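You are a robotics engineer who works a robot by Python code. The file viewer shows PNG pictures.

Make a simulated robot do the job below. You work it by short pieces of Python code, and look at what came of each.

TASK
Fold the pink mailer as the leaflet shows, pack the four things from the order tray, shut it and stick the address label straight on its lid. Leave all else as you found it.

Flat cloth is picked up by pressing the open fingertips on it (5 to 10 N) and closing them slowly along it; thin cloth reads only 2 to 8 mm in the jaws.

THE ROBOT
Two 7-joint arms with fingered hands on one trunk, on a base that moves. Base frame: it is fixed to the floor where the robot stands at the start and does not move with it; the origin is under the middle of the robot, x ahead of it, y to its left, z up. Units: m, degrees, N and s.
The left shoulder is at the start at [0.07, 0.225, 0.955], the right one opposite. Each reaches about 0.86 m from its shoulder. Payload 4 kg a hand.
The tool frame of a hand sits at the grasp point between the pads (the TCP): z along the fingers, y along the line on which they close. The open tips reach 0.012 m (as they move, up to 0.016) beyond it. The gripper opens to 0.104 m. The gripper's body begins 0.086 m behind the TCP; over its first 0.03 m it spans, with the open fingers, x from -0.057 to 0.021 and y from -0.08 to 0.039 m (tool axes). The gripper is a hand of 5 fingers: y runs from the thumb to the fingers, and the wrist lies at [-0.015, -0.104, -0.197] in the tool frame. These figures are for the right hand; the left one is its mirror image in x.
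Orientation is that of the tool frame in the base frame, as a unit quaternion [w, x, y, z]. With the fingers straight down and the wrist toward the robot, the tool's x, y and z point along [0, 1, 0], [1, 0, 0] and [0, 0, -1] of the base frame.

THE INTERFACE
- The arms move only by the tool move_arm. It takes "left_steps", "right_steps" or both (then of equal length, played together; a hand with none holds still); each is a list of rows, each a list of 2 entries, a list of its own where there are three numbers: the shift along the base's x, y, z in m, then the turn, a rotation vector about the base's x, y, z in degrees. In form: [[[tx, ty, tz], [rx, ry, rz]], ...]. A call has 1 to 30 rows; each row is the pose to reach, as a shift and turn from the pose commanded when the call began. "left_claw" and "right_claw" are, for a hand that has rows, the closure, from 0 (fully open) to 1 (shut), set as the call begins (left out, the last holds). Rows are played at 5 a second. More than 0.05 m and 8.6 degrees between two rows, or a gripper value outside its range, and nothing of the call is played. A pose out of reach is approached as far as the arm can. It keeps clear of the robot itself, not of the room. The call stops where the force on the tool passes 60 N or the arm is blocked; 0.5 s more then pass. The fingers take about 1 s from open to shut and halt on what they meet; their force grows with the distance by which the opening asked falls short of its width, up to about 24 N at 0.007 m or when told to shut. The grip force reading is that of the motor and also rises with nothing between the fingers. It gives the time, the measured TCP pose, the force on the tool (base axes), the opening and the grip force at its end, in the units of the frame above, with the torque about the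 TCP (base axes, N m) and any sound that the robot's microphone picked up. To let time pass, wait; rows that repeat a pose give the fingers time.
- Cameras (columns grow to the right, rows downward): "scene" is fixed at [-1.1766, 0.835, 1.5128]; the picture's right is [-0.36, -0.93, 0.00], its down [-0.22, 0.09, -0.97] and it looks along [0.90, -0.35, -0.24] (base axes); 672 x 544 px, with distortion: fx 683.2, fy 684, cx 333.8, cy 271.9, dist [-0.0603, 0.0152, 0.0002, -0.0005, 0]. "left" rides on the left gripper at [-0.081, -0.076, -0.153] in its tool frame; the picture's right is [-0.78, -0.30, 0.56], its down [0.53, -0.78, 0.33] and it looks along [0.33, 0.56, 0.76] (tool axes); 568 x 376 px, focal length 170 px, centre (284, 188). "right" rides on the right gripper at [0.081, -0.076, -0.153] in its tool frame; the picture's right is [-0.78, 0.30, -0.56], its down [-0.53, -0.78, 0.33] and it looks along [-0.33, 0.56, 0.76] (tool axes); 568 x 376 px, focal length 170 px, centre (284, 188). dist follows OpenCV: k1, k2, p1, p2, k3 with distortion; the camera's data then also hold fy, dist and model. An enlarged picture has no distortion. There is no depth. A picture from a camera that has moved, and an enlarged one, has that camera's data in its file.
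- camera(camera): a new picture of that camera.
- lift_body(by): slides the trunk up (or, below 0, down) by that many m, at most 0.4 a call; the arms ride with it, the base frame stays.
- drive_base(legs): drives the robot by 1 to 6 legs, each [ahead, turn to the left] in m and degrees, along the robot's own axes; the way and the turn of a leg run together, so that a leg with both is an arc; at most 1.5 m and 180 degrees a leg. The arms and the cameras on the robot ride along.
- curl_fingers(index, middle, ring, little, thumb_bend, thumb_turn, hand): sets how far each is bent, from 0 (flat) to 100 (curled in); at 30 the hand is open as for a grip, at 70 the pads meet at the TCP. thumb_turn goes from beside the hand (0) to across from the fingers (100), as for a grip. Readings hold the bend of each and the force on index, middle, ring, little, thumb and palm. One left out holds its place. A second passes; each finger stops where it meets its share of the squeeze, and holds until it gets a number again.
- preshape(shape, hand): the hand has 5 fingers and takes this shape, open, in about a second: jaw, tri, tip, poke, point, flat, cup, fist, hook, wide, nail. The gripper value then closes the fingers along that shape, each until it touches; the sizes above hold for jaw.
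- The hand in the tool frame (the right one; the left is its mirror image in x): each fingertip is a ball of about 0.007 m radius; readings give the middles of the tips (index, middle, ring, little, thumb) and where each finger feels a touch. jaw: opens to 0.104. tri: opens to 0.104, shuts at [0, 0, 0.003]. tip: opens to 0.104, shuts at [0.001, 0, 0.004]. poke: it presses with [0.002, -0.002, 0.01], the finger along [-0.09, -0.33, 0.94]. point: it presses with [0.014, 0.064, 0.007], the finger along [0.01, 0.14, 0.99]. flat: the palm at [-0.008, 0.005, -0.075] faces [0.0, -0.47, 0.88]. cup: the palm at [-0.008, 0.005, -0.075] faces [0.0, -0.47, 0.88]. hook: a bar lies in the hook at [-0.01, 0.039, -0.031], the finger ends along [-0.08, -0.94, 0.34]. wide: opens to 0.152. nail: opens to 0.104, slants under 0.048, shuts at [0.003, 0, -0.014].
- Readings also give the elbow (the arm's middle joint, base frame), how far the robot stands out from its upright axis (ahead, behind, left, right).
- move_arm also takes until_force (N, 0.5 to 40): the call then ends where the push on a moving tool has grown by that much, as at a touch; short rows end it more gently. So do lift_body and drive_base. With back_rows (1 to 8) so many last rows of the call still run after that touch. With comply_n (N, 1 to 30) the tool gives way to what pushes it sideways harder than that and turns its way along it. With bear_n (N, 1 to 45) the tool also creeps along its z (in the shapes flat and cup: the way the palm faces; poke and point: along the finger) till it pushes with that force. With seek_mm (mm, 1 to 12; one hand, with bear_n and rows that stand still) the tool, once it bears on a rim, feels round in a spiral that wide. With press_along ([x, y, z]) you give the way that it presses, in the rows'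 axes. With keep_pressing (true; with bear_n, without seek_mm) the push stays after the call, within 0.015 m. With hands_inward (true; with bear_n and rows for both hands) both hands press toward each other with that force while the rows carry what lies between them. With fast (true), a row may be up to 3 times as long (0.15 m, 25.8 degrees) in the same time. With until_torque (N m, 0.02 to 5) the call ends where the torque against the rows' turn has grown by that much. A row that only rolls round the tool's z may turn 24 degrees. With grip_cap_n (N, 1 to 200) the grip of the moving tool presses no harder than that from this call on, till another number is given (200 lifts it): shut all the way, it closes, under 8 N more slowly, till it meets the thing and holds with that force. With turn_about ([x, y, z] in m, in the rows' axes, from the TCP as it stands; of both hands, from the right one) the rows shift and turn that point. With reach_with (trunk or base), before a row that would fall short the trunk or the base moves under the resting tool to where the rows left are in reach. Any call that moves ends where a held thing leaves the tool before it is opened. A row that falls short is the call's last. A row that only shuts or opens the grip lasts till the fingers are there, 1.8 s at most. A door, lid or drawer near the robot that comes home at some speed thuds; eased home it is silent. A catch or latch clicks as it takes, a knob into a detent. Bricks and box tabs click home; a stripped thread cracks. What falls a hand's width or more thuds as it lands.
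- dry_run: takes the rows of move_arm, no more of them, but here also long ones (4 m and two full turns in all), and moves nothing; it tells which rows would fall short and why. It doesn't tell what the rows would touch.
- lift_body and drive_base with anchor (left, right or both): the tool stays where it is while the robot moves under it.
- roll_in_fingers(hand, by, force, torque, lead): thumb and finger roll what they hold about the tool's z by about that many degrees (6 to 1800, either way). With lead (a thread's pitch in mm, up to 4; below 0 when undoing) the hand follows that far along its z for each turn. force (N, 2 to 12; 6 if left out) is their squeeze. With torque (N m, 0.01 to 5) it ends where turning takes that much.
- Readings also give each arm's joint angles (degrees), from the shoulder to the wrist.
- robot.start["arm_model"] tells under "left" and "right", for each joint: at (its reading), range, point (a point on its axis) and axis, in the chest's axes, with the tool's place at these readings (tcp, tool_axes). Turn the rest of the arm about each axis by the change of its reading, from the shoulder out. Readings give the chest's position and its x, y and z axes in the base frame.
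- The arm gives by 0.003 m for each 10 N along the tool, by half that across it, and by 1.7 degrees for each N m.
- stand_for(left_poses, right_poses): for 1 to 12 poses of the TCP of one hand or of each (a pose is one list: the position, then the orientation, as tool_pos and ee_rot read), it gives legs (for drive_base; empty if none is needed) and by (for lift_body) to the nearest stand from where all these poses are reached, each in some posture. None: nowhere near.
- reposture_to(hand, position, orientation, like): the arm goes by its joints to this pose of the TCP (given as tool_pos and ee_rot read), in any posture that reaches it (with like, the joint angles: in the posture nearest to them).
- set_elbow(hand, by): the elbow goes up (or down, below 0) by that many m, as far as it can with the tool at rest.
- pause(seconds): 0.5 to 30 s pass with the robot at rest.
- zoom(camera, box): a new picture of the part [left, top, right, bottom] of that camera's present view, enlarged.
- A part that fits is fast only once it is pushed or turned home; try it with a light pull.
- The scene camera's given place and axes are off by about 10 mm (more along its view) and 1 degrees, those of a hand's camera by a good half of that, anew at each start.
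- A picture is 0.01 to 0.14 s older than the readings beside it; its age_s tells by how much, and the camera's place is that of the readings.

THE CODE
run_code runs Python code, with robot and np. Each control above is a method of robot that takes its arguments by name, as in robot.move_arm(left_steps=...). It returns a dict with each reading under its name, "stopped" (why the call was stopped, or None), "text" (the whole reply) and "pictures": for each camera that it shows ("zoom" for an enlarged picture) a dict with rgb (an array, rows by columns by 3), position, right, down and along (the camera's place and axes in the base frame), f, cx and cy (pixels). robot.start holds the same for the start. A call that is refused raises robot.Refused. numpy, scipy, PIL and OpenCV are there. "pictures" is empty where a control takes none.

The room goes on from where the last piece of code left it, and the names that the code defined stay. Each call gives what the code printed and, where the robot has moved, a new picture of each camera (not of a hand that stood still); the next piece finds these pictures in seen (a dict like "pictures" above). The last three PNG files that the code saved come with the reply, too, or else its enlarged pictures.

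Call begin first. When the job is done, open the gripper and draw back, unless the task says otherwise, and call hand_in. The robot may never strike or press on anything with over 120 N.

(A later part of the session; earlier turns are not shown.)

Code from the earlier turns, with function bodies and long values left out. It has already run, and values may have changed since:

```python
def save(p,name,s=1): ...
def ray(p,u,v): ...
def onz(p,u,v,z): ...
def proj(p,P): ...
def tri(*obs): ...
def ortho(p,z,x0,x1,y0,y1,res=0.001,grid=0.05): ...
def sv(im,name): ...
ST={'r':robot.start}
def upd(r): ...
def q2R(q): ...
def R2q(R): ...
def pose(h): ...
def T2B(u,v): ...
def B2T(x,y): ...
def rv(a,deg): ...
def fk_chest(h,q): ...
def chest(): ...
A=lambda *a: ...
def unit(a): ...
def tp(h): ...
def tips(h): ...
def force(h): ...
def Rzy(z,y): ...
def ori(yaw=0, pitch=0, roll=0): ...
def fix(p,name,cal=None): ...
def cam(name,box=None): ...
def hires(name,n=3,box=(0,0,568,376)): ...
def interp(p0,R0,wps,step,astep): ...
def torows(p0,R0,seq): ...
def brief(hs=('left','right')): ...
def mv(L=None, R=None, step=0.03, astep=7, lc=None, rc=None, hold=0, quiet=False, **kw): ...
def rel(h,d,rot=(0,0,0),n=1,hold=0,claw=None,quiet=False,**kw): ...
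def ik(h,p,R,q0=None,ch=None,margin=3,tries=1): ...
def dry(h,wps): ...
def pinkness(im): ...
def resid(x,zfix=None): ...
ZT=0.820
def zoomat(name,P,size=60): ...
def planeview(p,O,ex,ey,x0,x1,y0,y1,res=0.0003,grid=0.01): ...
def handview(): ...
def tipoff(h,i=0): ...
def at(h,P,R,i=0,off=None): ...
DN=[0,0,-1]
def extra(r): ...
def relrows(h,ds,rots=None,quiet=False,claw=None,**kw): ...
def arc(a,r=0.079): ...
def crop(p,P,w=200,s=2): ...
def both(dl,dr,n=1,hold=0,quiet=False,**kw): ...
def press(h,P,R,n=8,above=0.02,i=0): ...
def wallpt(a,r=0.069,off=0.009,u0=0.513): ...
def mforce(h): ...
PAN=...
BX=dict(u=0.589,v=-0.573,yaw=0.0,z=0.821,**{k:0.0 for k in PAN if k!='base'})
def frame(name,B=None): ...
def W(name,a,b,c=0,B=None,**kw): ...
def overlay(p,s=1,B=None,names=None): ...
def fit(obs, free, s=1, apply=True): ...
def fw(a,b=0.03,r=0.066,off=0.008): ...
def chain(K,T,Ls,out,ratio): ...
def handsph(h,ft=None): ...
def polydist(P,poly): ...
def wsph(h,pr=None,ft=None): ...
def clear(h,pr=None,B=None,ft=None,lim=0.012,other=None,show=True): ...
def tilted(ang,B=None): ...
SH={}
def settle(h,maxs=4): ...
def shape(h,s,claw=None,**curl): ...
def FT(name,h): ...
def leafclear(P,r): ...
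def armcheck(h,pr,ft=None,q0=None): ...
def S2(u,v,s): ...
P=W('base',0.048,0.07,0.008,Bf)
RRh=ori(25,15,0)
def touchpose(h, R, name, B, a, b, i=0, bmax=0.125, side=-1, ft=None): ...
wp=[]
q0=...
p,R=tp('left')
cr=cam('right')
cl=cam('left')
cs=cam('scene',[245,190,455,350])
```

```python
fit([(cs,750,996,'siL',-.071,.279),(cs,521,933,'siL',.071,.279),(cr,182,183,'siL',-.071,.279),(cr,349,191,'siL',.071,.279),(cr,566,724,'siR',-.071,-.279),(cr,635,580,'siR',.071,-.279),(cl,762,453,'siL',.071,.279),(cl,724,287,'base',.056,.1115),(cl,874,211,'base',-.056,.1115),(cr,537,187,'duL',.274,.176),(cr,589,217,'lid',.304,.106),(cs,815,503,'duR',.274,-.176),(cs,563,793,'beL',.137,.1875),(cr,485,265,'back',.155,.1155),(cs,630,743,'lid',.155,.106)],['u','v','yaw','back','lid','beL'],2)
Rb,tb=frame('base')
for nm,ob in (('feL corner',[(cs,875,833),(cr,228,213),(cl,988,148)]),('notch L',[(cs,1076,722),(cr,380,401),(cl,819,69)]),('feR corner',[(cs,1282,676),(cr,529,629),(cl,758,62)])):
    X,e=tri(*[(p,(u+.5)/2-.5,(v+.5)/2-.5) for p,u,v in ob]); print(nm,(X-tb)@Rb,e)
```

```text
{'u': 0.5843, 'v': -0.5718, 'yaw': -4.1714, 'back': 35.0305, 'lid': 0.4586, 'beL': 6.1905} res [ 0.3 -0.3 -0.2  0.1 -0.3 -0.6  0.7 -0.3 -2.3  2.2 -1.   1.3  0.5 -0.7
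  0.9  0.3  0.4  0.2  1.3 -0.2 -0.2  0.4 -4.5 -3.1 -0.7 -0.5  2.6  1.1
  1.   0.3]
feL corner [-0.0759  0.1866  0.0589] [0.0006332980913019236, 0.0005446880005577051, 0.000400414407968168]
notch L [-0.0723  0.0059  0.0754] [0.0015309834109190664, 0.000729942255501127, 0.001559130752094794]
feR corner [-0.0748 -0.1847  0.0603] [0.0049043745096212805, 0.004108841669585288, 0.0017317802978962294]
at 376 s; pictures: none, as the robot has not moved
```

```python
BX['front']=91
PAN['front']=('base',(-.076,0),(-1,0),[(-.076,-.1155),(-.153,-.1155),(-.153,-.01),(-.143,0),(-.153,.01),(-.153,.1155),(-.076,.1155)])
for s,n in ((1,'L'),(-1,'R')):
    ear=[(.079,.1155),(.079,.1875),(.135,.1875),(.147,.162),(.151,.1155)]
    PAN['fe'+n]=('front',(0,s*.1155),(0,s),[(-a,s*b) for a,b in ear])
_hs=handsph; _cache={}
def handsph(h,ft=None):
    ft=np.array(ST['r'][h+'_fingertips'] if ft is None else ft,float); k=(h,np.round(ft,4).tobytes())
    if k not in _cache: _cache[k]=_hs(h,ft)
    return _cache[k]
def mind(h,pr,Bs,ft,ignore=(),skip=()):
    S_,N=wsph(h,pr,ft); m=np.array([n not in ignore for n in N]); best=(1,None,None); N=np.array(N)
    for fr in Bs:
        for k,(R,t) in fr.items():
            mm=np.ones(len(N),bool) if k not in skip else m
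            d=polydist((S_[mm,:3]-t)@R,PAN[k][3])-S_[mm,3]-0.001; j=d.argmin()
            if d[j]<best[0]: best=(float(d[j]),k,str(N[mm][j]))
    d=S_[m,2]-S_[m,3]-ZT; d[(S_[m,0]<0.48)&(S_[m,1]>-0.61)]=1
    if d.min()<best[0]: best=(float(d.min()),'table',str(N[m][d.argmin()]))
    return best
def frames(B=None,**kw):
    B=dict(BX if B is None else B); B.update(kw); return {k:frame(k,B) for k in PAN}
res_=[]
for th in (112,120):
  F=[frames(back=th,lid=2)]; res_=[]
  for yaw in (0,20,40,60,80,95):
    for pitch in (0,8,16,24):
      for lean in (0,10,20):
        for a_ in (-0.04,-0.025,-0.01):
            R=rv([0,0,1],BX['yaw'])@rv([0,1,0],-lean)@ori(yaw,pitch,0)
            pr=at('right',W('base',a_,0.07,0.009),R,off=SH['poke'][0])
            d=mind('right',pr,F,SH['poke'],ignore=('index_tip',),skip=('base',))
            res_.append((round(d[0],4),yaw,pitch,lean,a_,d[1],d[2]))
  res_.sort(reverse=True); print(th); [print(x) for x in res_[:8]]
```

```text
112
(0.0107, 80, 8, 20, -0.01, 'front', 'thumb')
(0.0091, 80, 0, 20, -0.01, 'lid', 'palm')
(0.0084, 80, 16, 10, -0.025, 'front', 'thumb')
(0.0083, 80, 16, 20, -0.01, 'front', 'thumb')
(0.0072, 80, 24, 10, -0.025, 'front', 'thumb')
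(0.0059, 80, 8, 10, -0.025, 'tuck', 'wrist')
(0.0055, 0, 0, 0, -0.01, 'lid', 'middle')
(0.005, 0, 8, 0, -0.01, 'front', 'thumb')
120
(0.0009, 0, 0, 10, -0.01, 'lid', 'middle')
(-0.0012, 0, 8, 0, -0.01, 'lid', 'middle')
(-0.0024, 0, 0, 0, -0.025, 'front', 'thumb')
(-0.0028, 80, 8, 20, -0.025, 'front', 'thumb')
(-0.0028, 20, 16, 0, -0.01, 'lid', 'palm')
(-0.0029, 80, 24, 20, -0.01, 'lid', 'palm')
(-0.0029, 80, 24, 10, -0.025, 'lid', 'palm')
(-0.0035, 80, 0, 20, -0.025, 'tuck', 'wrist')
at 376 s; pictures: none, as the robot has not moved
```

```python
RRh=ori(BX['yaw']+2,5,0); P=W('base',-0.012,0.075,0.008)
armcheck('right',at('right',P,RRh))
mv(R=[at('right',P+A(0,-0.03,0.13),RRh),at('right',P+A(0,0,0.1),RRh)],quiet=True)
press('right',P,RRh,13)
def backpath(ths,rolls,r=0.125,b=0.05,yaw=-88,pitch=24,show=True):
    wp=[];q0=None
    for th,ro in zip(ths,rolls):
        R=rv([0,0,1],BX['yaw'])@rv([0,1,0],-ro)@ori(yaw,pitch,0); B=dict(BX,back=th)
        pr,nm,q=touchpose('left',R,'back',B,0.076+r,b); wp.append(pr)
        if show and len(wp)%3==1: print(round(th),nm,q); q0=armcheck('left',pr,q0=q0); clear('left',pr,B,other=wsph('right'),lim=0.006)
    return wp
ths=np.linspace(30,111,19); wp=backpath(ths,np.interp(ths,[30,70,111],[8,25,10]),r=0.12,b=0.055,yaw=-84)
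```

```text
r ik 0.0000 [ 30  44 -71 125   3 -74  70] elbow [ 0.3  -0.78  1.03] wrist [ 0.46 -0.51  1.02] leaf 0.315 0.435 forearm z 0.149
STOPPED stopped in row 8 (right hand): the force on the tool changed by as much as was asked; the commanded pose now lies on the row's line, as far along as the tool got
R p [ 0.5811 -0.4989  0.8323] z [ 0.1 -0.  -1. ] y [ 0.99 -0.03  0.1 ] F [-2.3 -1.9 15.2] ff [14.1, 0.1, 0.1, 0.1, 0.0, 0.0] w 0.0 q [ 34  45 -75 124   3 -73  73]
tip [ 0.5803 -0.497   0.8289]
30 index [0.2014 0.1149 0.0218]
l ik 0.0001 [ 51   8 -63  37 121 -44 -98] elbow [ 0.55 -0.12  1.04] wrist [ 0.79 -0.28  0.93] leaf 0.054 0.045 forearm z 0.059
l duL/palm:-9 duL/index:-2 duL/thumb:0 lid/index:1 duL/thumb_tip:6 other/thumb_tip/middle:133
44 index [0.2043 0.1149 0.0209]
l ik 0.0000 [ 50  15 -66  53 116 -36 -92] elbow [ 0.55 -0.08  1.04] wrist [ 0.77 -0.28  0.96] leaf 0.082 0.073 forearm z 0.085
l duL/palm:-10 duL/thumb:-3 duL/index:-2 lid/index:1 lid/thumb_tip:2 duL/thumb_tip:2 other/thumb_tip/middle:121
57 thumb_tip [0.1717 0.0973 0.0235]
l ik 0.0000 [ 50  20 -70  65 112 -29 -87] elbow [ 0.55 -0.05  1.05] wrist [ 0.75 -0.27  0.98] leaf 0.108 0.101 forearm z 0.106
l duL/palm:-7 duL/thumb:-3 lid/thumb_tip:0 duL/thumb_tip:0 duL/index:1 lid/index:5 other/thumb_tip/middle:107
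70 thumb_tip [0.1753 0.0973 0.0268]
l ik 0.0001 [ 52  25 -74  75 106 -22 -81] elbow [ 0.55 -0.02  1.06] wrist [ 0.72 -0.27  0.99] leaf 0.136 0.130 forearm z 0.121
l duL/palm:-2 lid/thumb_tip:0 duL/thumb:0 duL/thumb_tip:1 other/thumb_tip/index:89
84 thumb_tip [0.1848 0.0973 0.0319]
l ik 0.0001 [ 55  28 -79  81 103 -20 -69] elbow [ 0.56 -0.01  1.08] wrist [ 0.71 -0.27  1.01] leaf 0.156 0.149 forearm z 0.138
l lid/thumb_tip:0 duL/thumb_tip:1 duL/thumb:3 other/thumb_tip/index:69
98 thumb_tip [0.1955 0.0973 0.0338]
l ik 0.0000 [ 59  30 -85  87  99 -18 -56] elbow [0.56 0.01 1.09] wrist [ 0.69 -0.27  1.02] leaf 0.180 0.171 forearm z 0.149
l lid/thumb_tip:0 duL/thumb_tip:2 duL/thumb:5 other/thumb_tip/index:47
111 thumb_tip [0.2062 0.0973 0.0323]
l ik 0.0001 [ 61  32 -90  93  93 -16 -43] elbow [0.57 0.02 1.1 ] wrist [ 0.67 -0.27  1.02] leaf 0.203 0.194 forearm z 0.152
l lid/thumb_tip:0 duL/thumb_tip:2 duL/thumb:6 other/thumb_tip/palm:23
at 383 s; pictures: scene, right
```

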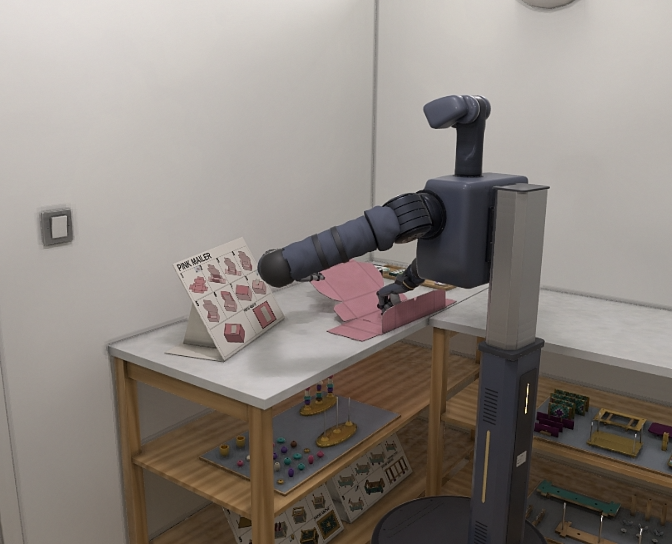

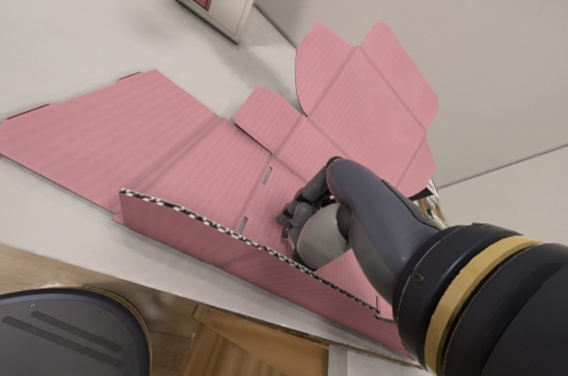

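```python
p0,R0=wp[0]
pre=[(p0+A(-0.02,0.17,0.06),R0),(p0+A(-0.012,0.16,-0.008),R0),(p0+A(-0.005,0.08,-0.01),R0),(p0+A(0,0,-0.006),R0)]
for pr in pre: armcheck('left',pr); clear('left',pr,lim=0.006)
mv(L=pre[:2],step=0.015,quiet=True)
mv(L=pre[2:],step=0.01)
for i in (5,9,12,15,17,19):
    r=mv(L=wp[i0 if i>5 else 0:i],step=0.008,astep=3,hold=2,quiet=True); i0=i; print(round(ths[i-1]),mforce('left'),r['left_finger forces'],tips('right')[0],force('right'))
    if np.linalg.norm(mforce('left'))>5: break
BX['back']=ths[i-1]
cl=cam('left'); cs=cam('scene',[245,190,455,350])
sv(overlay(cs,2),'a.png'); sv(overlay(cl,2),'b.png')
```

```text
l ik 0.0000 [ 47  39 -64  70 125 -46 -91] elbow [0.52 0.06 1.07] wrist [ 0.77 -0.11  0.99] leaf 0.059 0.050 forearm z 0.119
l 
l ik 0.0000 [  44   30  -62   54  127  -49 -103] elbow [0.52 0.01 1.04] wrist [ 0.78 -0.12  0.92] leaf 0.026 0.017 forearm z 0.051
l 
l ik 0.0000 [  47   20  -63   47  124  -46 -100] elbow [ 0.54 -0.05  1.04] wrist [ 0.79 -0.2   0.92] leaf 0.037 0.027 forearm z 0.049
l 
l ik 0.0000 [  51    7  -63   35  121  -44 -100] elbow [ 0.55 -0.12  1.04] wrist [ 0.79 -0.28  0.92] leaf 0.052 0.043 forearm z 0.053
l 
L p [ 0.8002 -0.4517  0.7888] z [ 0.14 -0.42 -0.9 ] y [-0.03 -0.91  0.42] F [-0.9 -0.  -0.5] ff [0.1, 0.0, 0.0, 0.0, 0.0, 0.0] w 0.0 q [  51    8  -65   36  123  -44 -100]
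48 [ 0.4613 -0.0987 -0.17  ] [0.1, 0.0, 0.1, 0.0, 0.0, 0.4] [ 0.5731 -0.4955  0.8317] [-0.3482 -1.4453 13.4   ]
66 [ 1.3263 -0.7126 -0.89  ] [0.1, 0.0, 0.1, 0.1, 2.0, 0.0] [ 0.5737 -0.4956  0.8309] [ 0.128  -1.9959 13.5   ]
80 [ 1.8802 -0.2862 -0.72  ] [0.0, 0.0, 0.1, 0.0, 1.7, 0.0] [ 0.5732 -0.4952  0.8307] [ 0.4276 -1.3554 13.8   ]
93 [ 1.3745 -0.1824 -0.48  ] [0.0, 0.0, 0.0, 0.0, 1.5, 0.0] [ 0.5728 -0.495   0.8307] [ 0.4886 -1.9928 13.4   ]
102 [1.4695 0.0542 0.51  ] [0.0, 0.0, 0.1, 0.0, 1.4, 0.0] [ 0.5727 -0.495   0.8309] [-1.0951 -1.6735 13.5   ]
111 [2.1349 0.0848 0.35  ] [0.0, 0.1, 0.0, 0.0, 1.9, 0.0] [ 0.5735 -0.4943  0.8313] [ 1.0134 -1.7387 13.5   ]
at 404 s; pictures: scene, left, a.png, b.png
```

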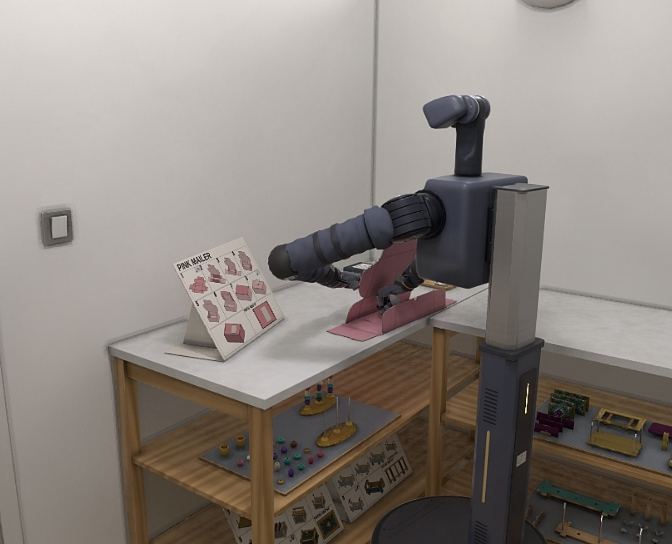

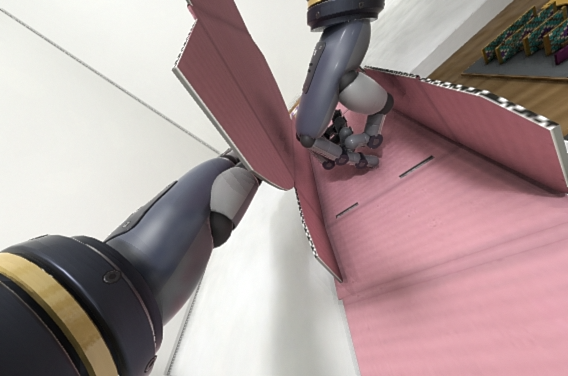

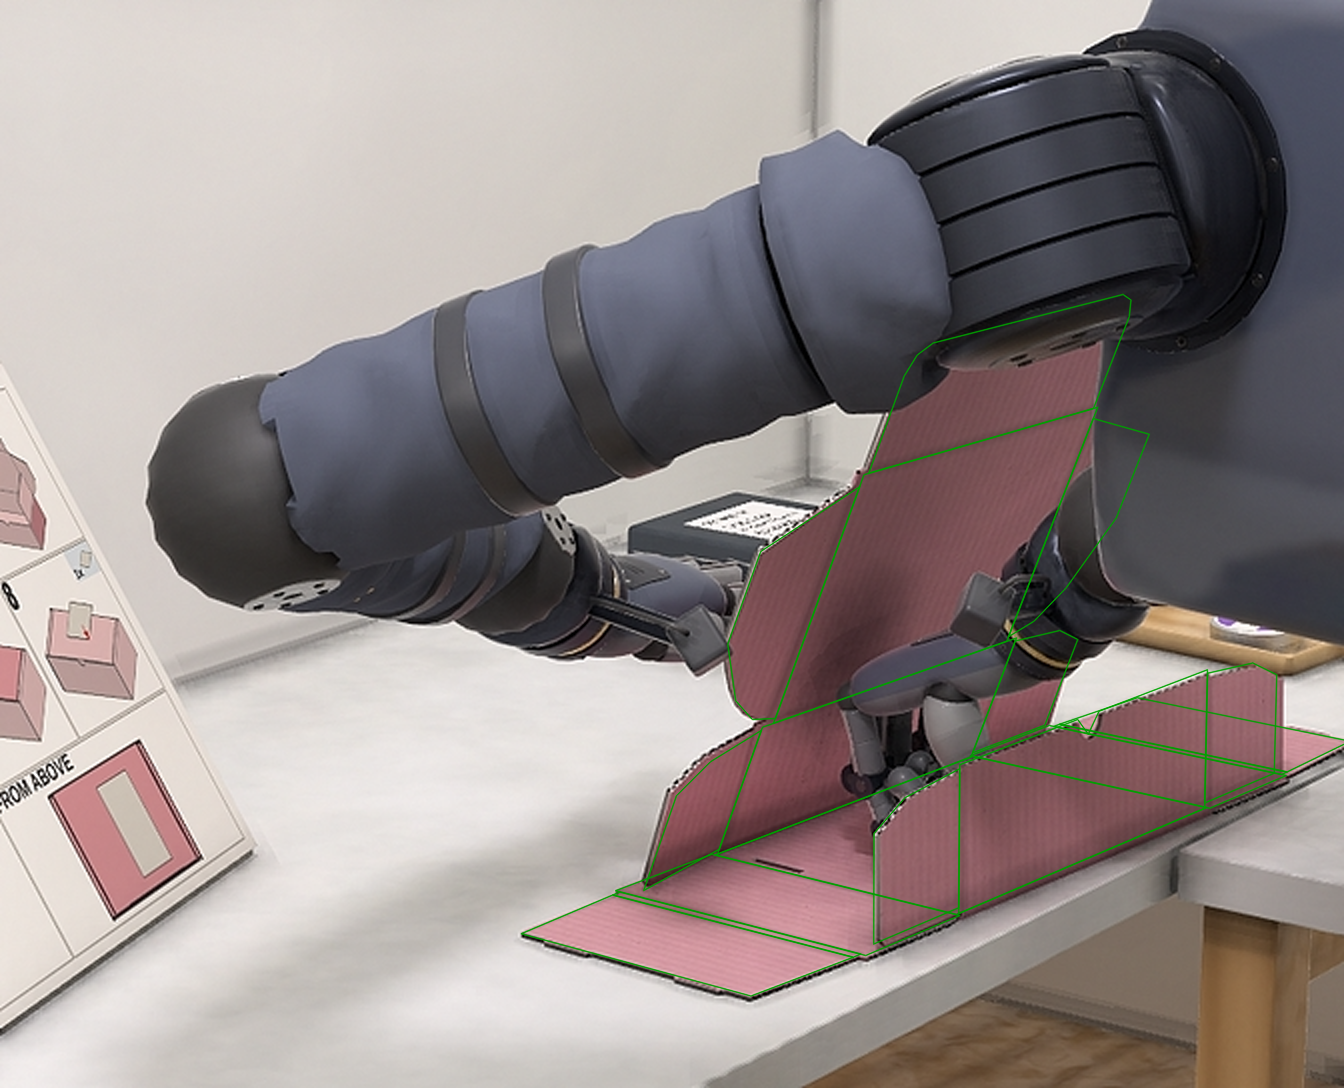

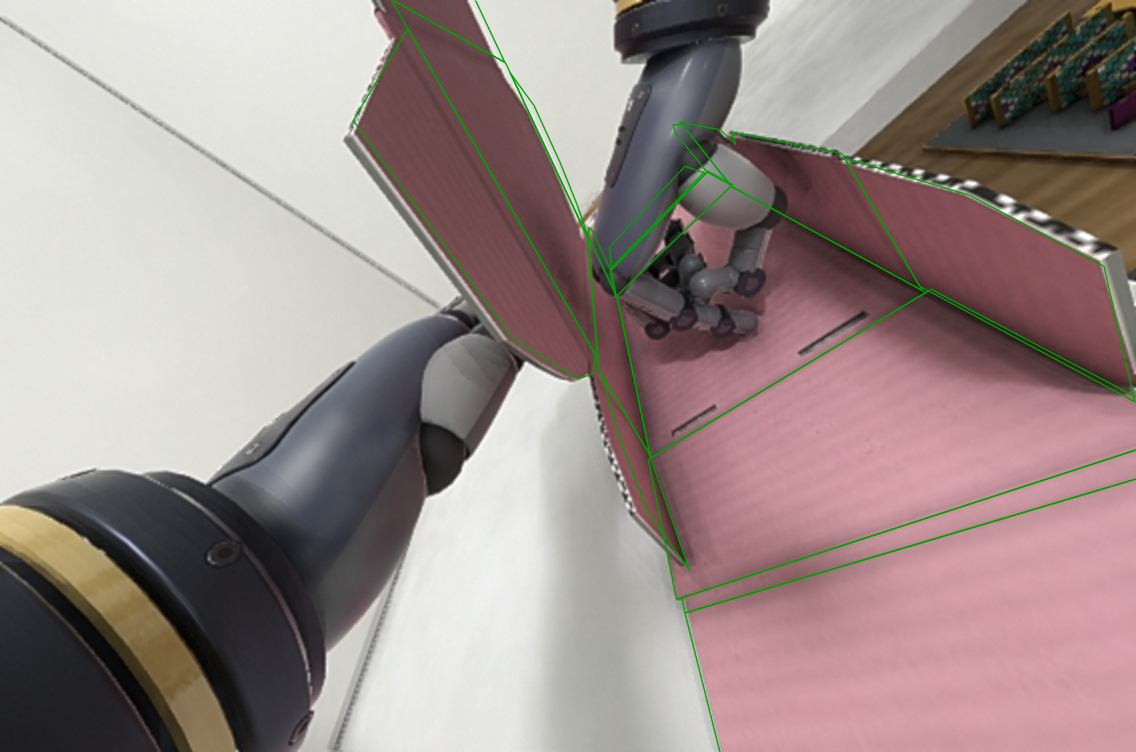

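```python
mv(L=[wp[i] for i in (16,14,12,10,8,6)],step=0.012,astep=4,hold=2,quiet=True)
rel('right',[0.003,0,0.012],n=2,quiet=True)
mv(R=[(tp('right')[0]+A(0,0,0.1),None),(A(0.47,-0.60,0.95),ori(20,15,0))],step=0.02,quiet=True)
shape('right','point')
BX['back']=68
Rst=ori(30,28,0); Pst=W('front',-0.076-0.010,0.085,-0.009); print(Pst)
pr=at('right',Pst,Rst); armcheck('right',pr); clear('right',pr,dict(BX,back=137,lid=3),lim=0.03); dry('right',[at('right',Pst+A(-0.03,-0.02,0.06),Rst),pr])
cl=cam('left'); cs=cam('scene',[245,190,455,350]); cr=cam('right')
sv(overlay(cs,2),'a.png'); sv(overlay(cr,2),'b.png')
```

```text
>> right hand out of reach, approached as far as the arm can: row 8 (row 8: joint 4 at its end (1 is at the shoulder); short by 0.005 m and 1.0 degrees)
[ 0.5059 -0.4809  0.8312]
r ik 0.0001 [ -3  67 -63 123 -72 -24 109] elbow [ 0.16 -0.84  1.1 ] wrist [ 0.31 -0.63  0.93] leaf 0.386 0.584 forearm z 0.057
r front/index_tip:1 table/index_tip:4 base/index_tip:5 front/index:7 base/index:22 front/little:24 front/palm:24 feL/index_tip:24 front/ring:26 soL/index_tip:27
right hand would fall short: row 1 (row 1: joint 4 at its end (1 is at the shoulder); short by 0.131 m and 30.0 degrees; another posture of the arm reaches the last pose; with reach_with the robot looks for a place from which the rows are in reach)
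right fingertips at the last pose, as now bent (base frame): [[0.686, -0.124, 0.831], [0.667, -0.213, 0.849], [0.678, -0.224, 0.852], [0.688, -0.232, 0.857], [0.664, -0.158, 0.84]]
at 412 s; pictures: scene, right, left, a.png, b.png
```

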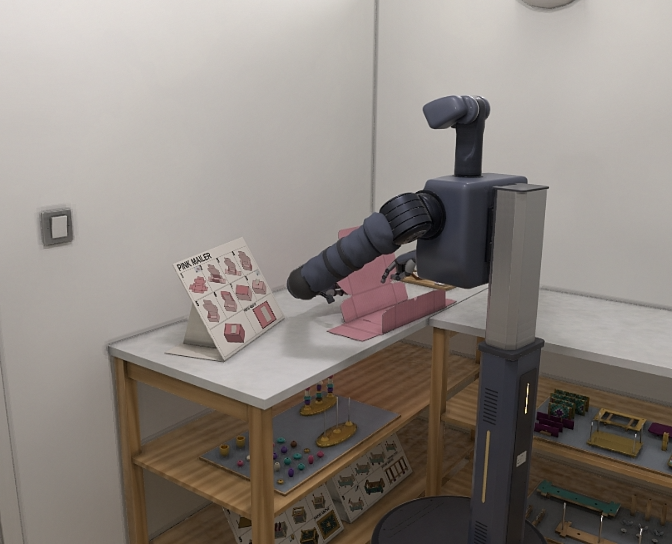

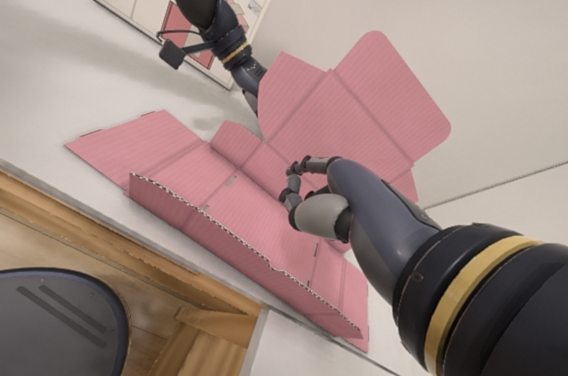

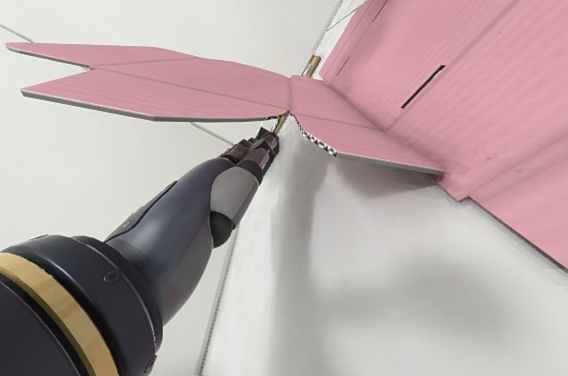

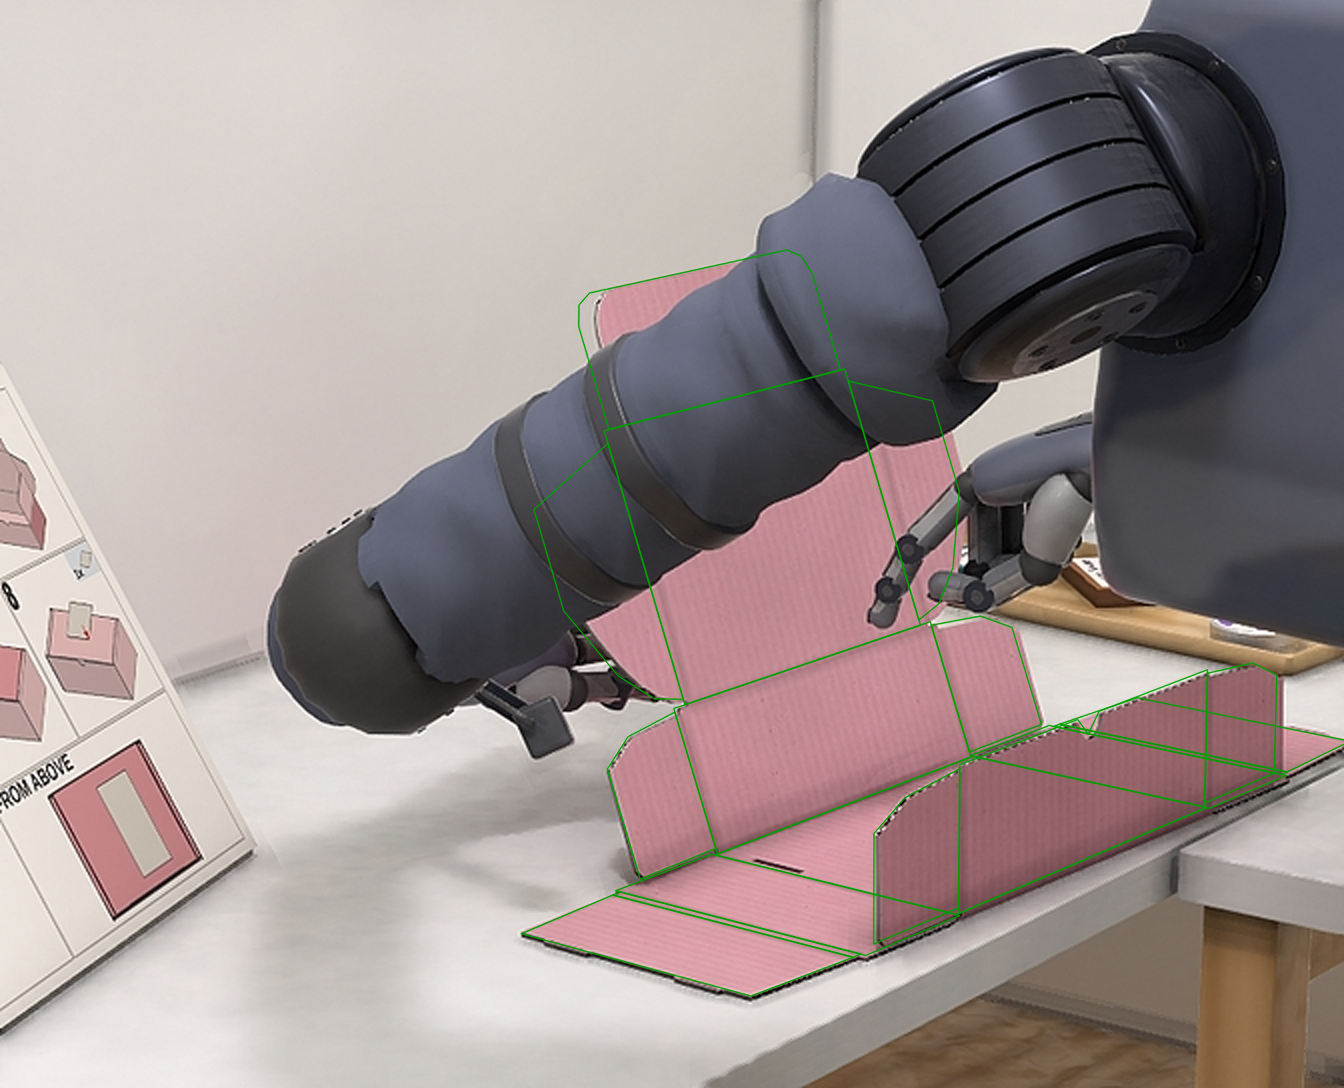

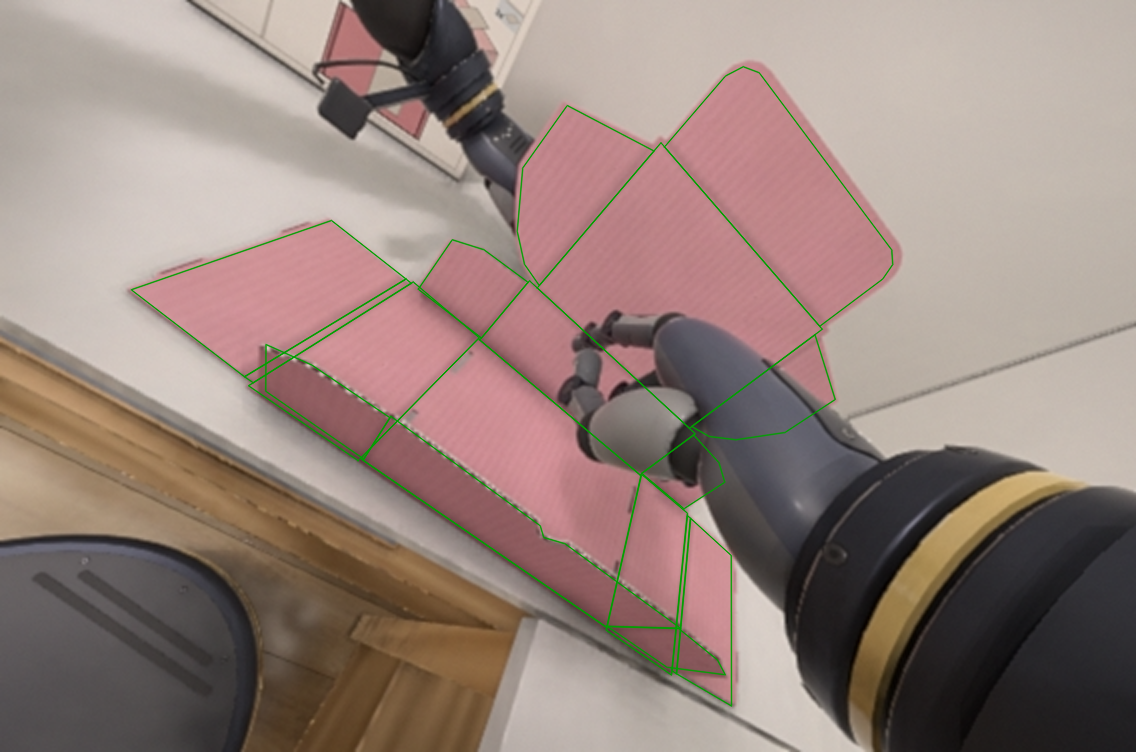

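```python
BX.update(back=69,lid=2,beL=2)
r=upd(robot.lift_body(by=0.08,anchor='both')); print(r['stopped'],r['chest position'])
w=[at('right',A(0.48,-0.53,0.94),Rst),at('right',Pst+A(-0.022,-0.01,0.05),Rst),at('right',Pst+A(-0.012,0,0.003),Rst)]
for x in w: clear('right',x)
mv(R=w,step=0.015,hold=1)
mv(R=at('right',Pst+A(-0.001,0,0.001),Rst),step=0.004,hold=2); print(tips('right')[0])
ths=np.linspace(66,138,19)
wp=backpath(ths,np.interp(ths,[66,90,138],[15,8,-20]),r=0.085,b=0.052,yaw=-84,pitch=20)
```

```text
None [0.3224, -0.1577, 1.323]
r 
r 
r table/index_tip:7
R p [ 0.452  -0.5213  0.8058] z [ 0.41  0.23 -0.88] y [0.77 0.44 0.47] F [-0.1  0.2  0.5] ff [0.0, 0.1, 0.0, 0.0, 0.0, 0.0] w 0.0958 q [  1  60 -73 108 -92 -28 127]
R p [ 0.4637 -0.5194  0.8041] z [ 0.4   0.24 -0.88] y [0.77 0.44 0.47] F [-0.5  0.3 -0.5] ff [0.3, 0.0, 0.1, 0.1, 0.1, 0.1] w 0.0958 q [  2  59 -72 107 -91 -26 128]
[ 0.5042 -0.4801  0.833 ]
66 thumb_tip [0.1456 0.0933 0.0299]
l ik 0.0000 [ 45  15 -72  54 117 -28 -96] elbow [ 0.53 -0.07  1.1 ] wrist [ 0.73 -0.28  0.97] leaf 0.126 0.121 forearm z 0.103
l back/thumb_tip:0 duL/palm:0 back/thumb:1 beL/thumb:1 beL/thumb_tip:1 lid/thumb_tip:2 duL/thumb:3 duL/thumb_tip:3 lid/thumb:5 other/thumb_tip/index_tip:190
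78 thumb_tip [0.1542 0.0933 0.0329]
l ik 0.0001 [ 47  17 -76  59 115 -27 -87] elbow [ 0.54 -0.06  1.11] wrist [ 0.72 -0.28  0.99] leaf 0.138 0.131 forearm z 0.117
l back/thumb_tip:0 lid/thumb_tip:0 duL/thumb_tip:2 duL/thumb:3 back/thumb:4 beL/thumb:5 beL/thumb_tip:5 other/thumb_tip/index_tip:183
90 thumb_tip [0.1632 0.0933 0.0335]
l ik 0.0001 [ 49  20 -80  65 114 -26 -79] elbow [ 0.54 -0.05  1.12] wrist [ 0.71 -0.28  1.  ] leaf 0.153 0.145 forearm z 0.129
l lid/thumb_tip:0 back/thumb_tip:3 duL/thumb_tip:3 duL/thumb:5 other/thumb_tip/index_tip:172
102 thumb_tip [0.174  0.0933 0.031 ]
l ik 0.0000 [ 50  22 -83  69 114 -27 -70] elbow [ 0.55 -0.04  1.12] wrist [ 0.7  -0.28  1.01] leaf 0.166 0.157 forearm z 0.136
l lid/thumb_tip:1 duL/thumb_tip:4 other/thumb_tip/index:157
114 thumb_tip [0.1834 0.0933 0.0251]
l ik 0.0000 [ 50  23 -85  72 115 -28 -64] elbow [ 0.55 -0.03  1.13] wrist [ 0.69 -0.28  1.01] leaf 0.177 0.168 forearm z 0.135
l lid/thumb_tip:1 duL/thumb_tip:4 other/thumb_tip/index:137
126 thumb_tip [0.1903 0.0933 0.0164]
l ik 0.0000 [ 49  24 -87  74 117 -30 -60] elbow [ 0.54 -0.03  1.12] wrist [ 0.67 -0.28  1.  ] leaf 0.186 0.176 forearm z 0.125
l lid/thumb_tip:1 duL/thumb_tip:5 other/thumb_tip/index:114
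138 thumb_tip [0.1941 0.0933 0.0059]
l ik 0.0001 [ 47  23 -87  73 120 -32 -58] elbow [ 0.53 -0.03  1.11] wrist [ 0.66 -0.28  0.98] leaf 0.188 0.179 forearm z 0.106
l lid/thumb_tip:1 duL/thumb_tip:4 other/thumb_tip/index:90
at 420 s; pictures: scene, right
```

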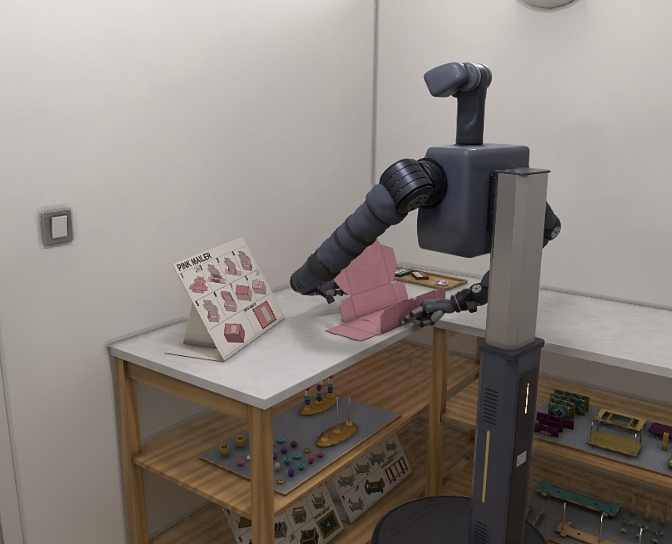

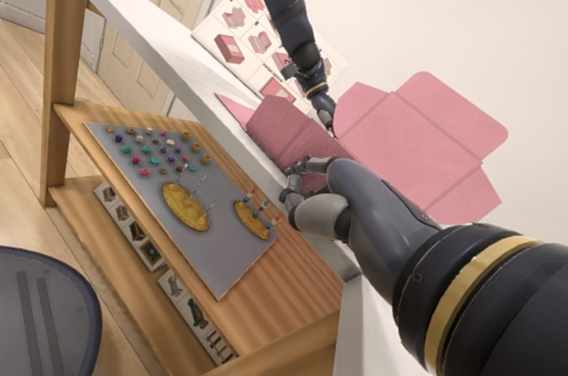

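```python
wp=[];q0=None
for th,ro,rr in zip(ths,np.interp(ths,[66,90,138],[15,8,-5]),np.interp(ths,[66,80,138],[0.088,0.088,0.064])):
    R=rv([0,0,1],BX['yaw'])@rv([0,1,0],-ro)@ori(-86,20,0); B=dict(BX,back=th)
    pr,nm,q=touchpose('left',R,'back',B,0.076+rr,0.088,i=4); wp.append(pr)
    if len(wp)%6==1: print(round(th),nm,q); q0=armcheck('left',pr,q0=q0); clear('left',pr,B,other=wsph('right'),lim=0.008)
i0=0
for i in (5,9,12,14,16,17,18):
    r=mv(L=wp[i0:i],step=0.008,astep=3,hold=2,quiet=True); i0=i; print(round(ths[i-1]),mforce('left'),r['left_finger forces'],tips('right')[0],r['right_finger forces'][0])
    if np.linalg.norm(mforce('left'))>5.5: break
BX['back']=ths[i-1]
cl=cam('left'); cs=cam('scene',[245,190,455,350])
sv(overlay(cs,2),'a.png'); sv(overlay(cl,2),'b.png')
```

```text
66 thumb_tip [ 0.164  0.088 -0.   ]
l ik 0.0000 [ 48  14 -73  53 116 -31 -94] elbow [ 0.54 -0.08  1.11] wrist [ 0.74 -0.29  0.99] leaf 0.125 0.118 forearm z 0.122
l duL/palm:-1 lid/thumb_tip:0 duL/thumb:1 duL/thumb_tip:2 lid/thumb:3 back/thumb_tip:4 other/thumb_tip/index_tip:202
90 thumb_tip [ 0.1599  0.088  -0.    ]
l ik 0.0000 [ 48  18 -78  62 115 -29 -82] elbow [ 0.54 -0.06  1.11] wrist [ 0.72 -0.29  1.  ] leaf 0.149 0.140 forearm z 0.126
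l lid/thumb_tip:0 back/thumb_tip:1 duL/thumb_tip:4 duL/thumb:5 lid/thumb:6 other/thumb_tip/index_tip:171
114 thumb_tip [ 0.1499  0.088  -0.    ]
l ik 0.0000 [ 47  19 -80  64 115 -29 -77] elbow [ 0.54 -0.05  1.11] wrist [ 0.7  -0.29  0.98] leaf 0.160 0.151 forearm z 0.110
l back/thumb_tip:0 lid/thumb_tip:1 back/thumb:7 duL/thumb_tip:7 beL/thumb:8 other/thumb_tip/index_tip:137
138 thumb_tip [0.14  0.088 0.   ]
l ik 0.0000 [ 44  17 -79  60 118 -33 -78] elbow [ 0.53 -0.06  1.09] wrist [ 0.69 -0.28  0.95] leaf 0.157 0.148 forearm z 0.083
l back/thumb_tip:0 back/thumb:7 beL/thumb:8 other/thumb_tip/index_tip:112
82 [ 0.9117  0.0966 -0.09  ] [0.0, 0.0, 0.0, 0.0, 0.7, 0.1] [ 0.5051 -0.4811  0.8326] 0.8
98 [ 1.3103 -0.4631  0.74  ] [0.0, 0.0, 0.0, 0.0, 1.4, 0.0] [ 0.505  -0.4791  0.8338] 1.3
110 [ 1.4071 -0.7535  1.43  ] [0.0, 0.0, 0.0, 0.1, 2.6, 0.0] [ 0.5047 -0.4815  0.8341] 1.9
118 [ 1.7427 -0.4233  1.61  ] [0.1, 0.0, 0.0, 0.0, 2.7, 0.0] [ 0.505 -0.481  0.835] 1.9
126 [1.6262 0.5492 2.7   ] [0.0, 0.0, 0.0, 0.0, 2.8, 0.0] [ 0.5035 -0.4804  0.8342] 1.9
130 [ 2.2186 -0.9379  2.73  ] [0.0, 0.1, 0.0, 0.0, 3.3, 0.1] [ 0.5046 -0.4806  0.8341] 3.0
134 [2.8119 0.0601 2.62  ] [0.1, 0.1, 0.1, 0.0, 4.1, 0.0] [ 0.505  -0.4804  0.834 ] 2.5
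at 431 s; pictures: scene, left, a.png, b.png
```

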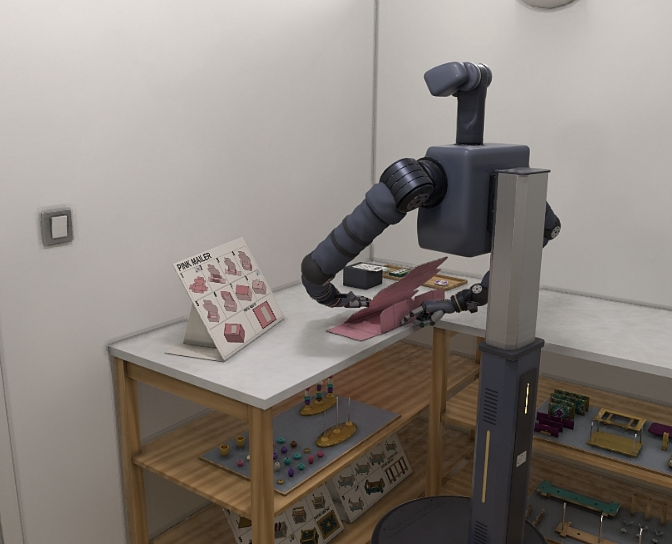

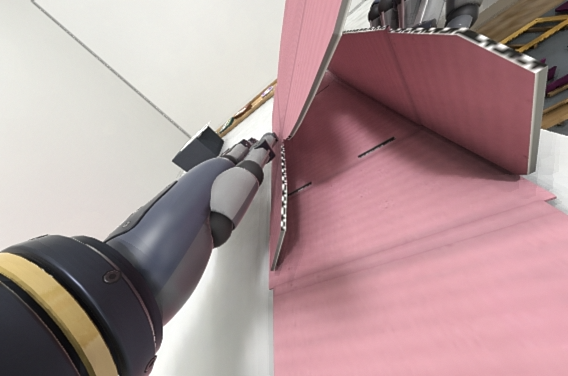

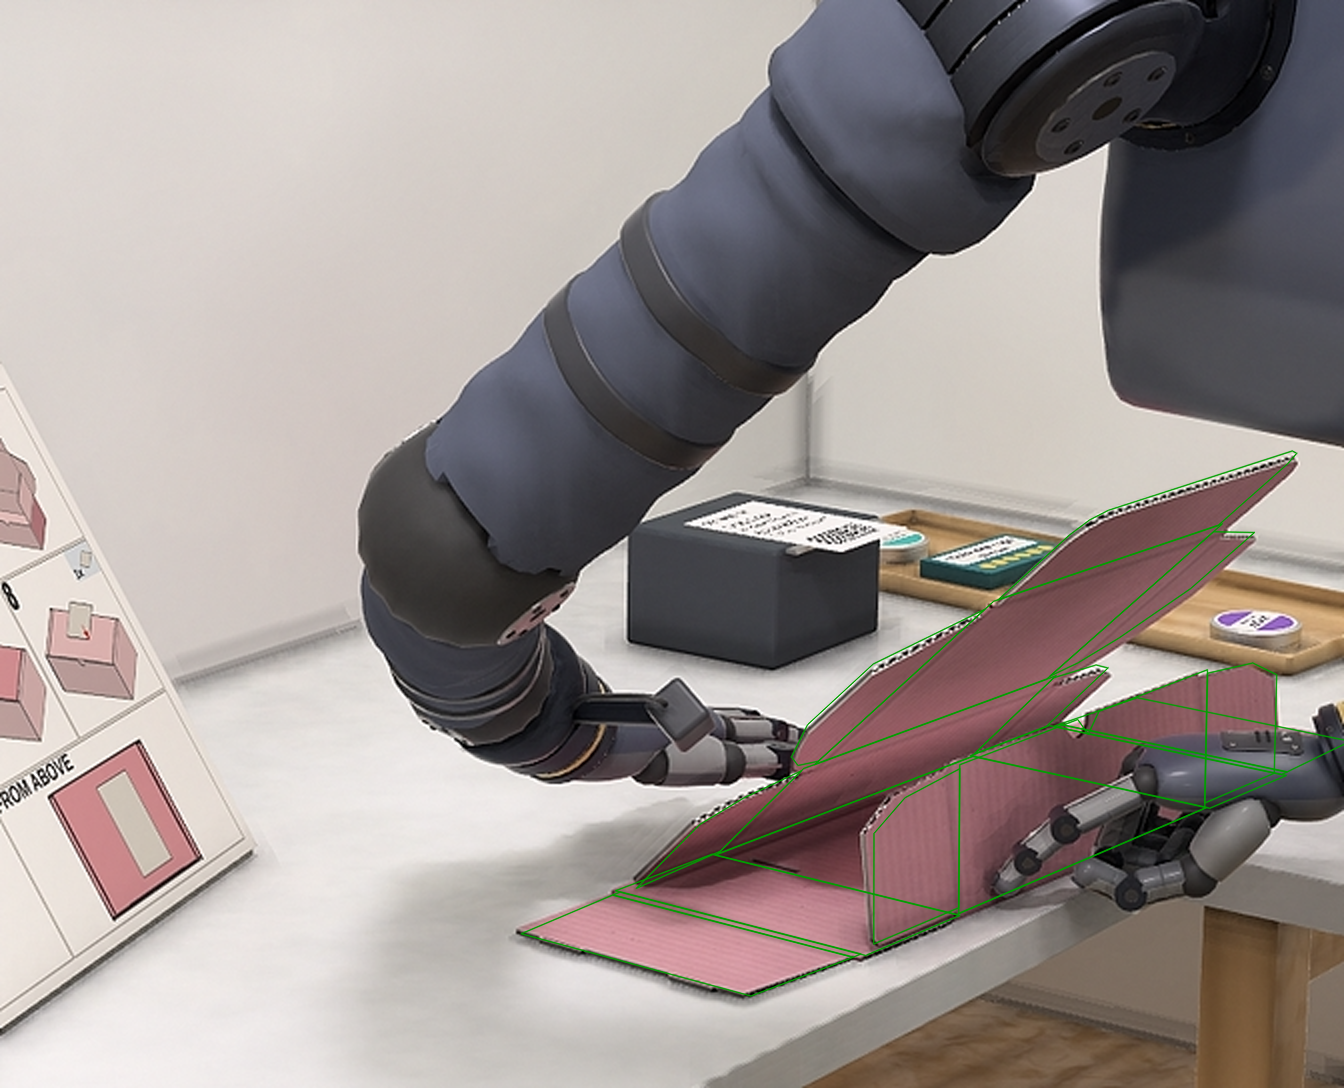

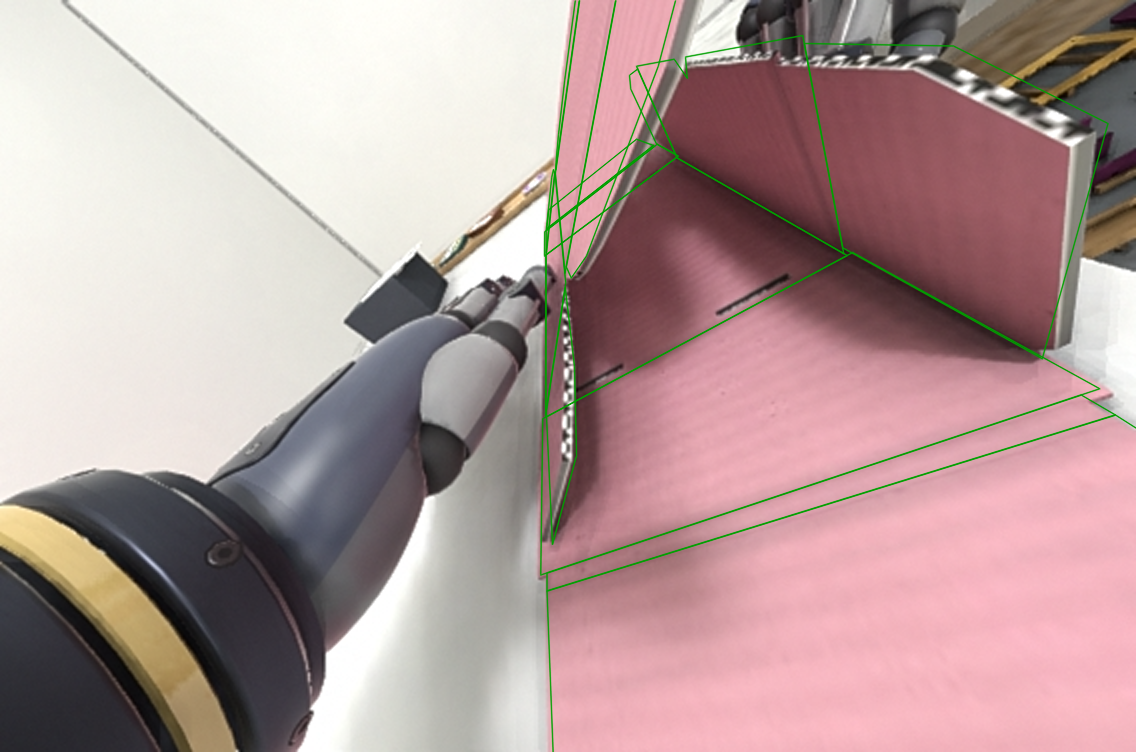

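```python
mv(L=[wp[i] for i in (16,14,12,10,8,6,4,2)],step=0.012,astep=4,hold=1,quiet=True)
p,R=tp('left')
mv(L=[(p+A(0.01,0.14,0.03),R),(A(0.62,-0.28,0.99),ori(-70,10,0))],R=[at('right',Pst+A(-0.025,-0.01,0.02),Rst),at('right',A(0.47,-0.56,0.93),Rst),(A(0.50,-0.72,0.98),ori(30,10,0))],step=0.02)
BX.update(back=89,lid=2)
cl=cam('left'); cs=cam('scene',[245,190,455,350]); cr=cam('right')
sv(overlay(cs,2),'a.png'); sv(overlay(cr,2),'b.png'); sv(overlay(cl,2),'c.png')
```

```text
>> right hand out of reach, approached as far as the arm can: row 17 (row 17: joint 7 at its end (1 is at the shoulder); short by 0.014 m and 2.0 degrees)
L p [ 0.6366 -0.2862  0.977 ] z [ 0.09 -0.18 -0.98] y [ 0.3  -0.93  0.2 ] F [-0.  -0.2  0.3] ff [0.1, 0.1, 0.0, 0.0, 0.0, 0.1] w 0.0 q [ 59  58 -87 119  59 -30   4]
R p [ 0.4951 -0.7076  0.972 ] z [ 0.18  0.1  -0.98] y [0.85 0.49 0.2 ] F [-0.7 -0.1 -0.2] ff [0.1, 0.0, 0.1, 0.0, 0.0, 0.0] w 0.0961 q [-45 127 -22 121 -89 -34 172]
at 439 s; pictures: scene, right, left, a.png, b.png, c.png
```

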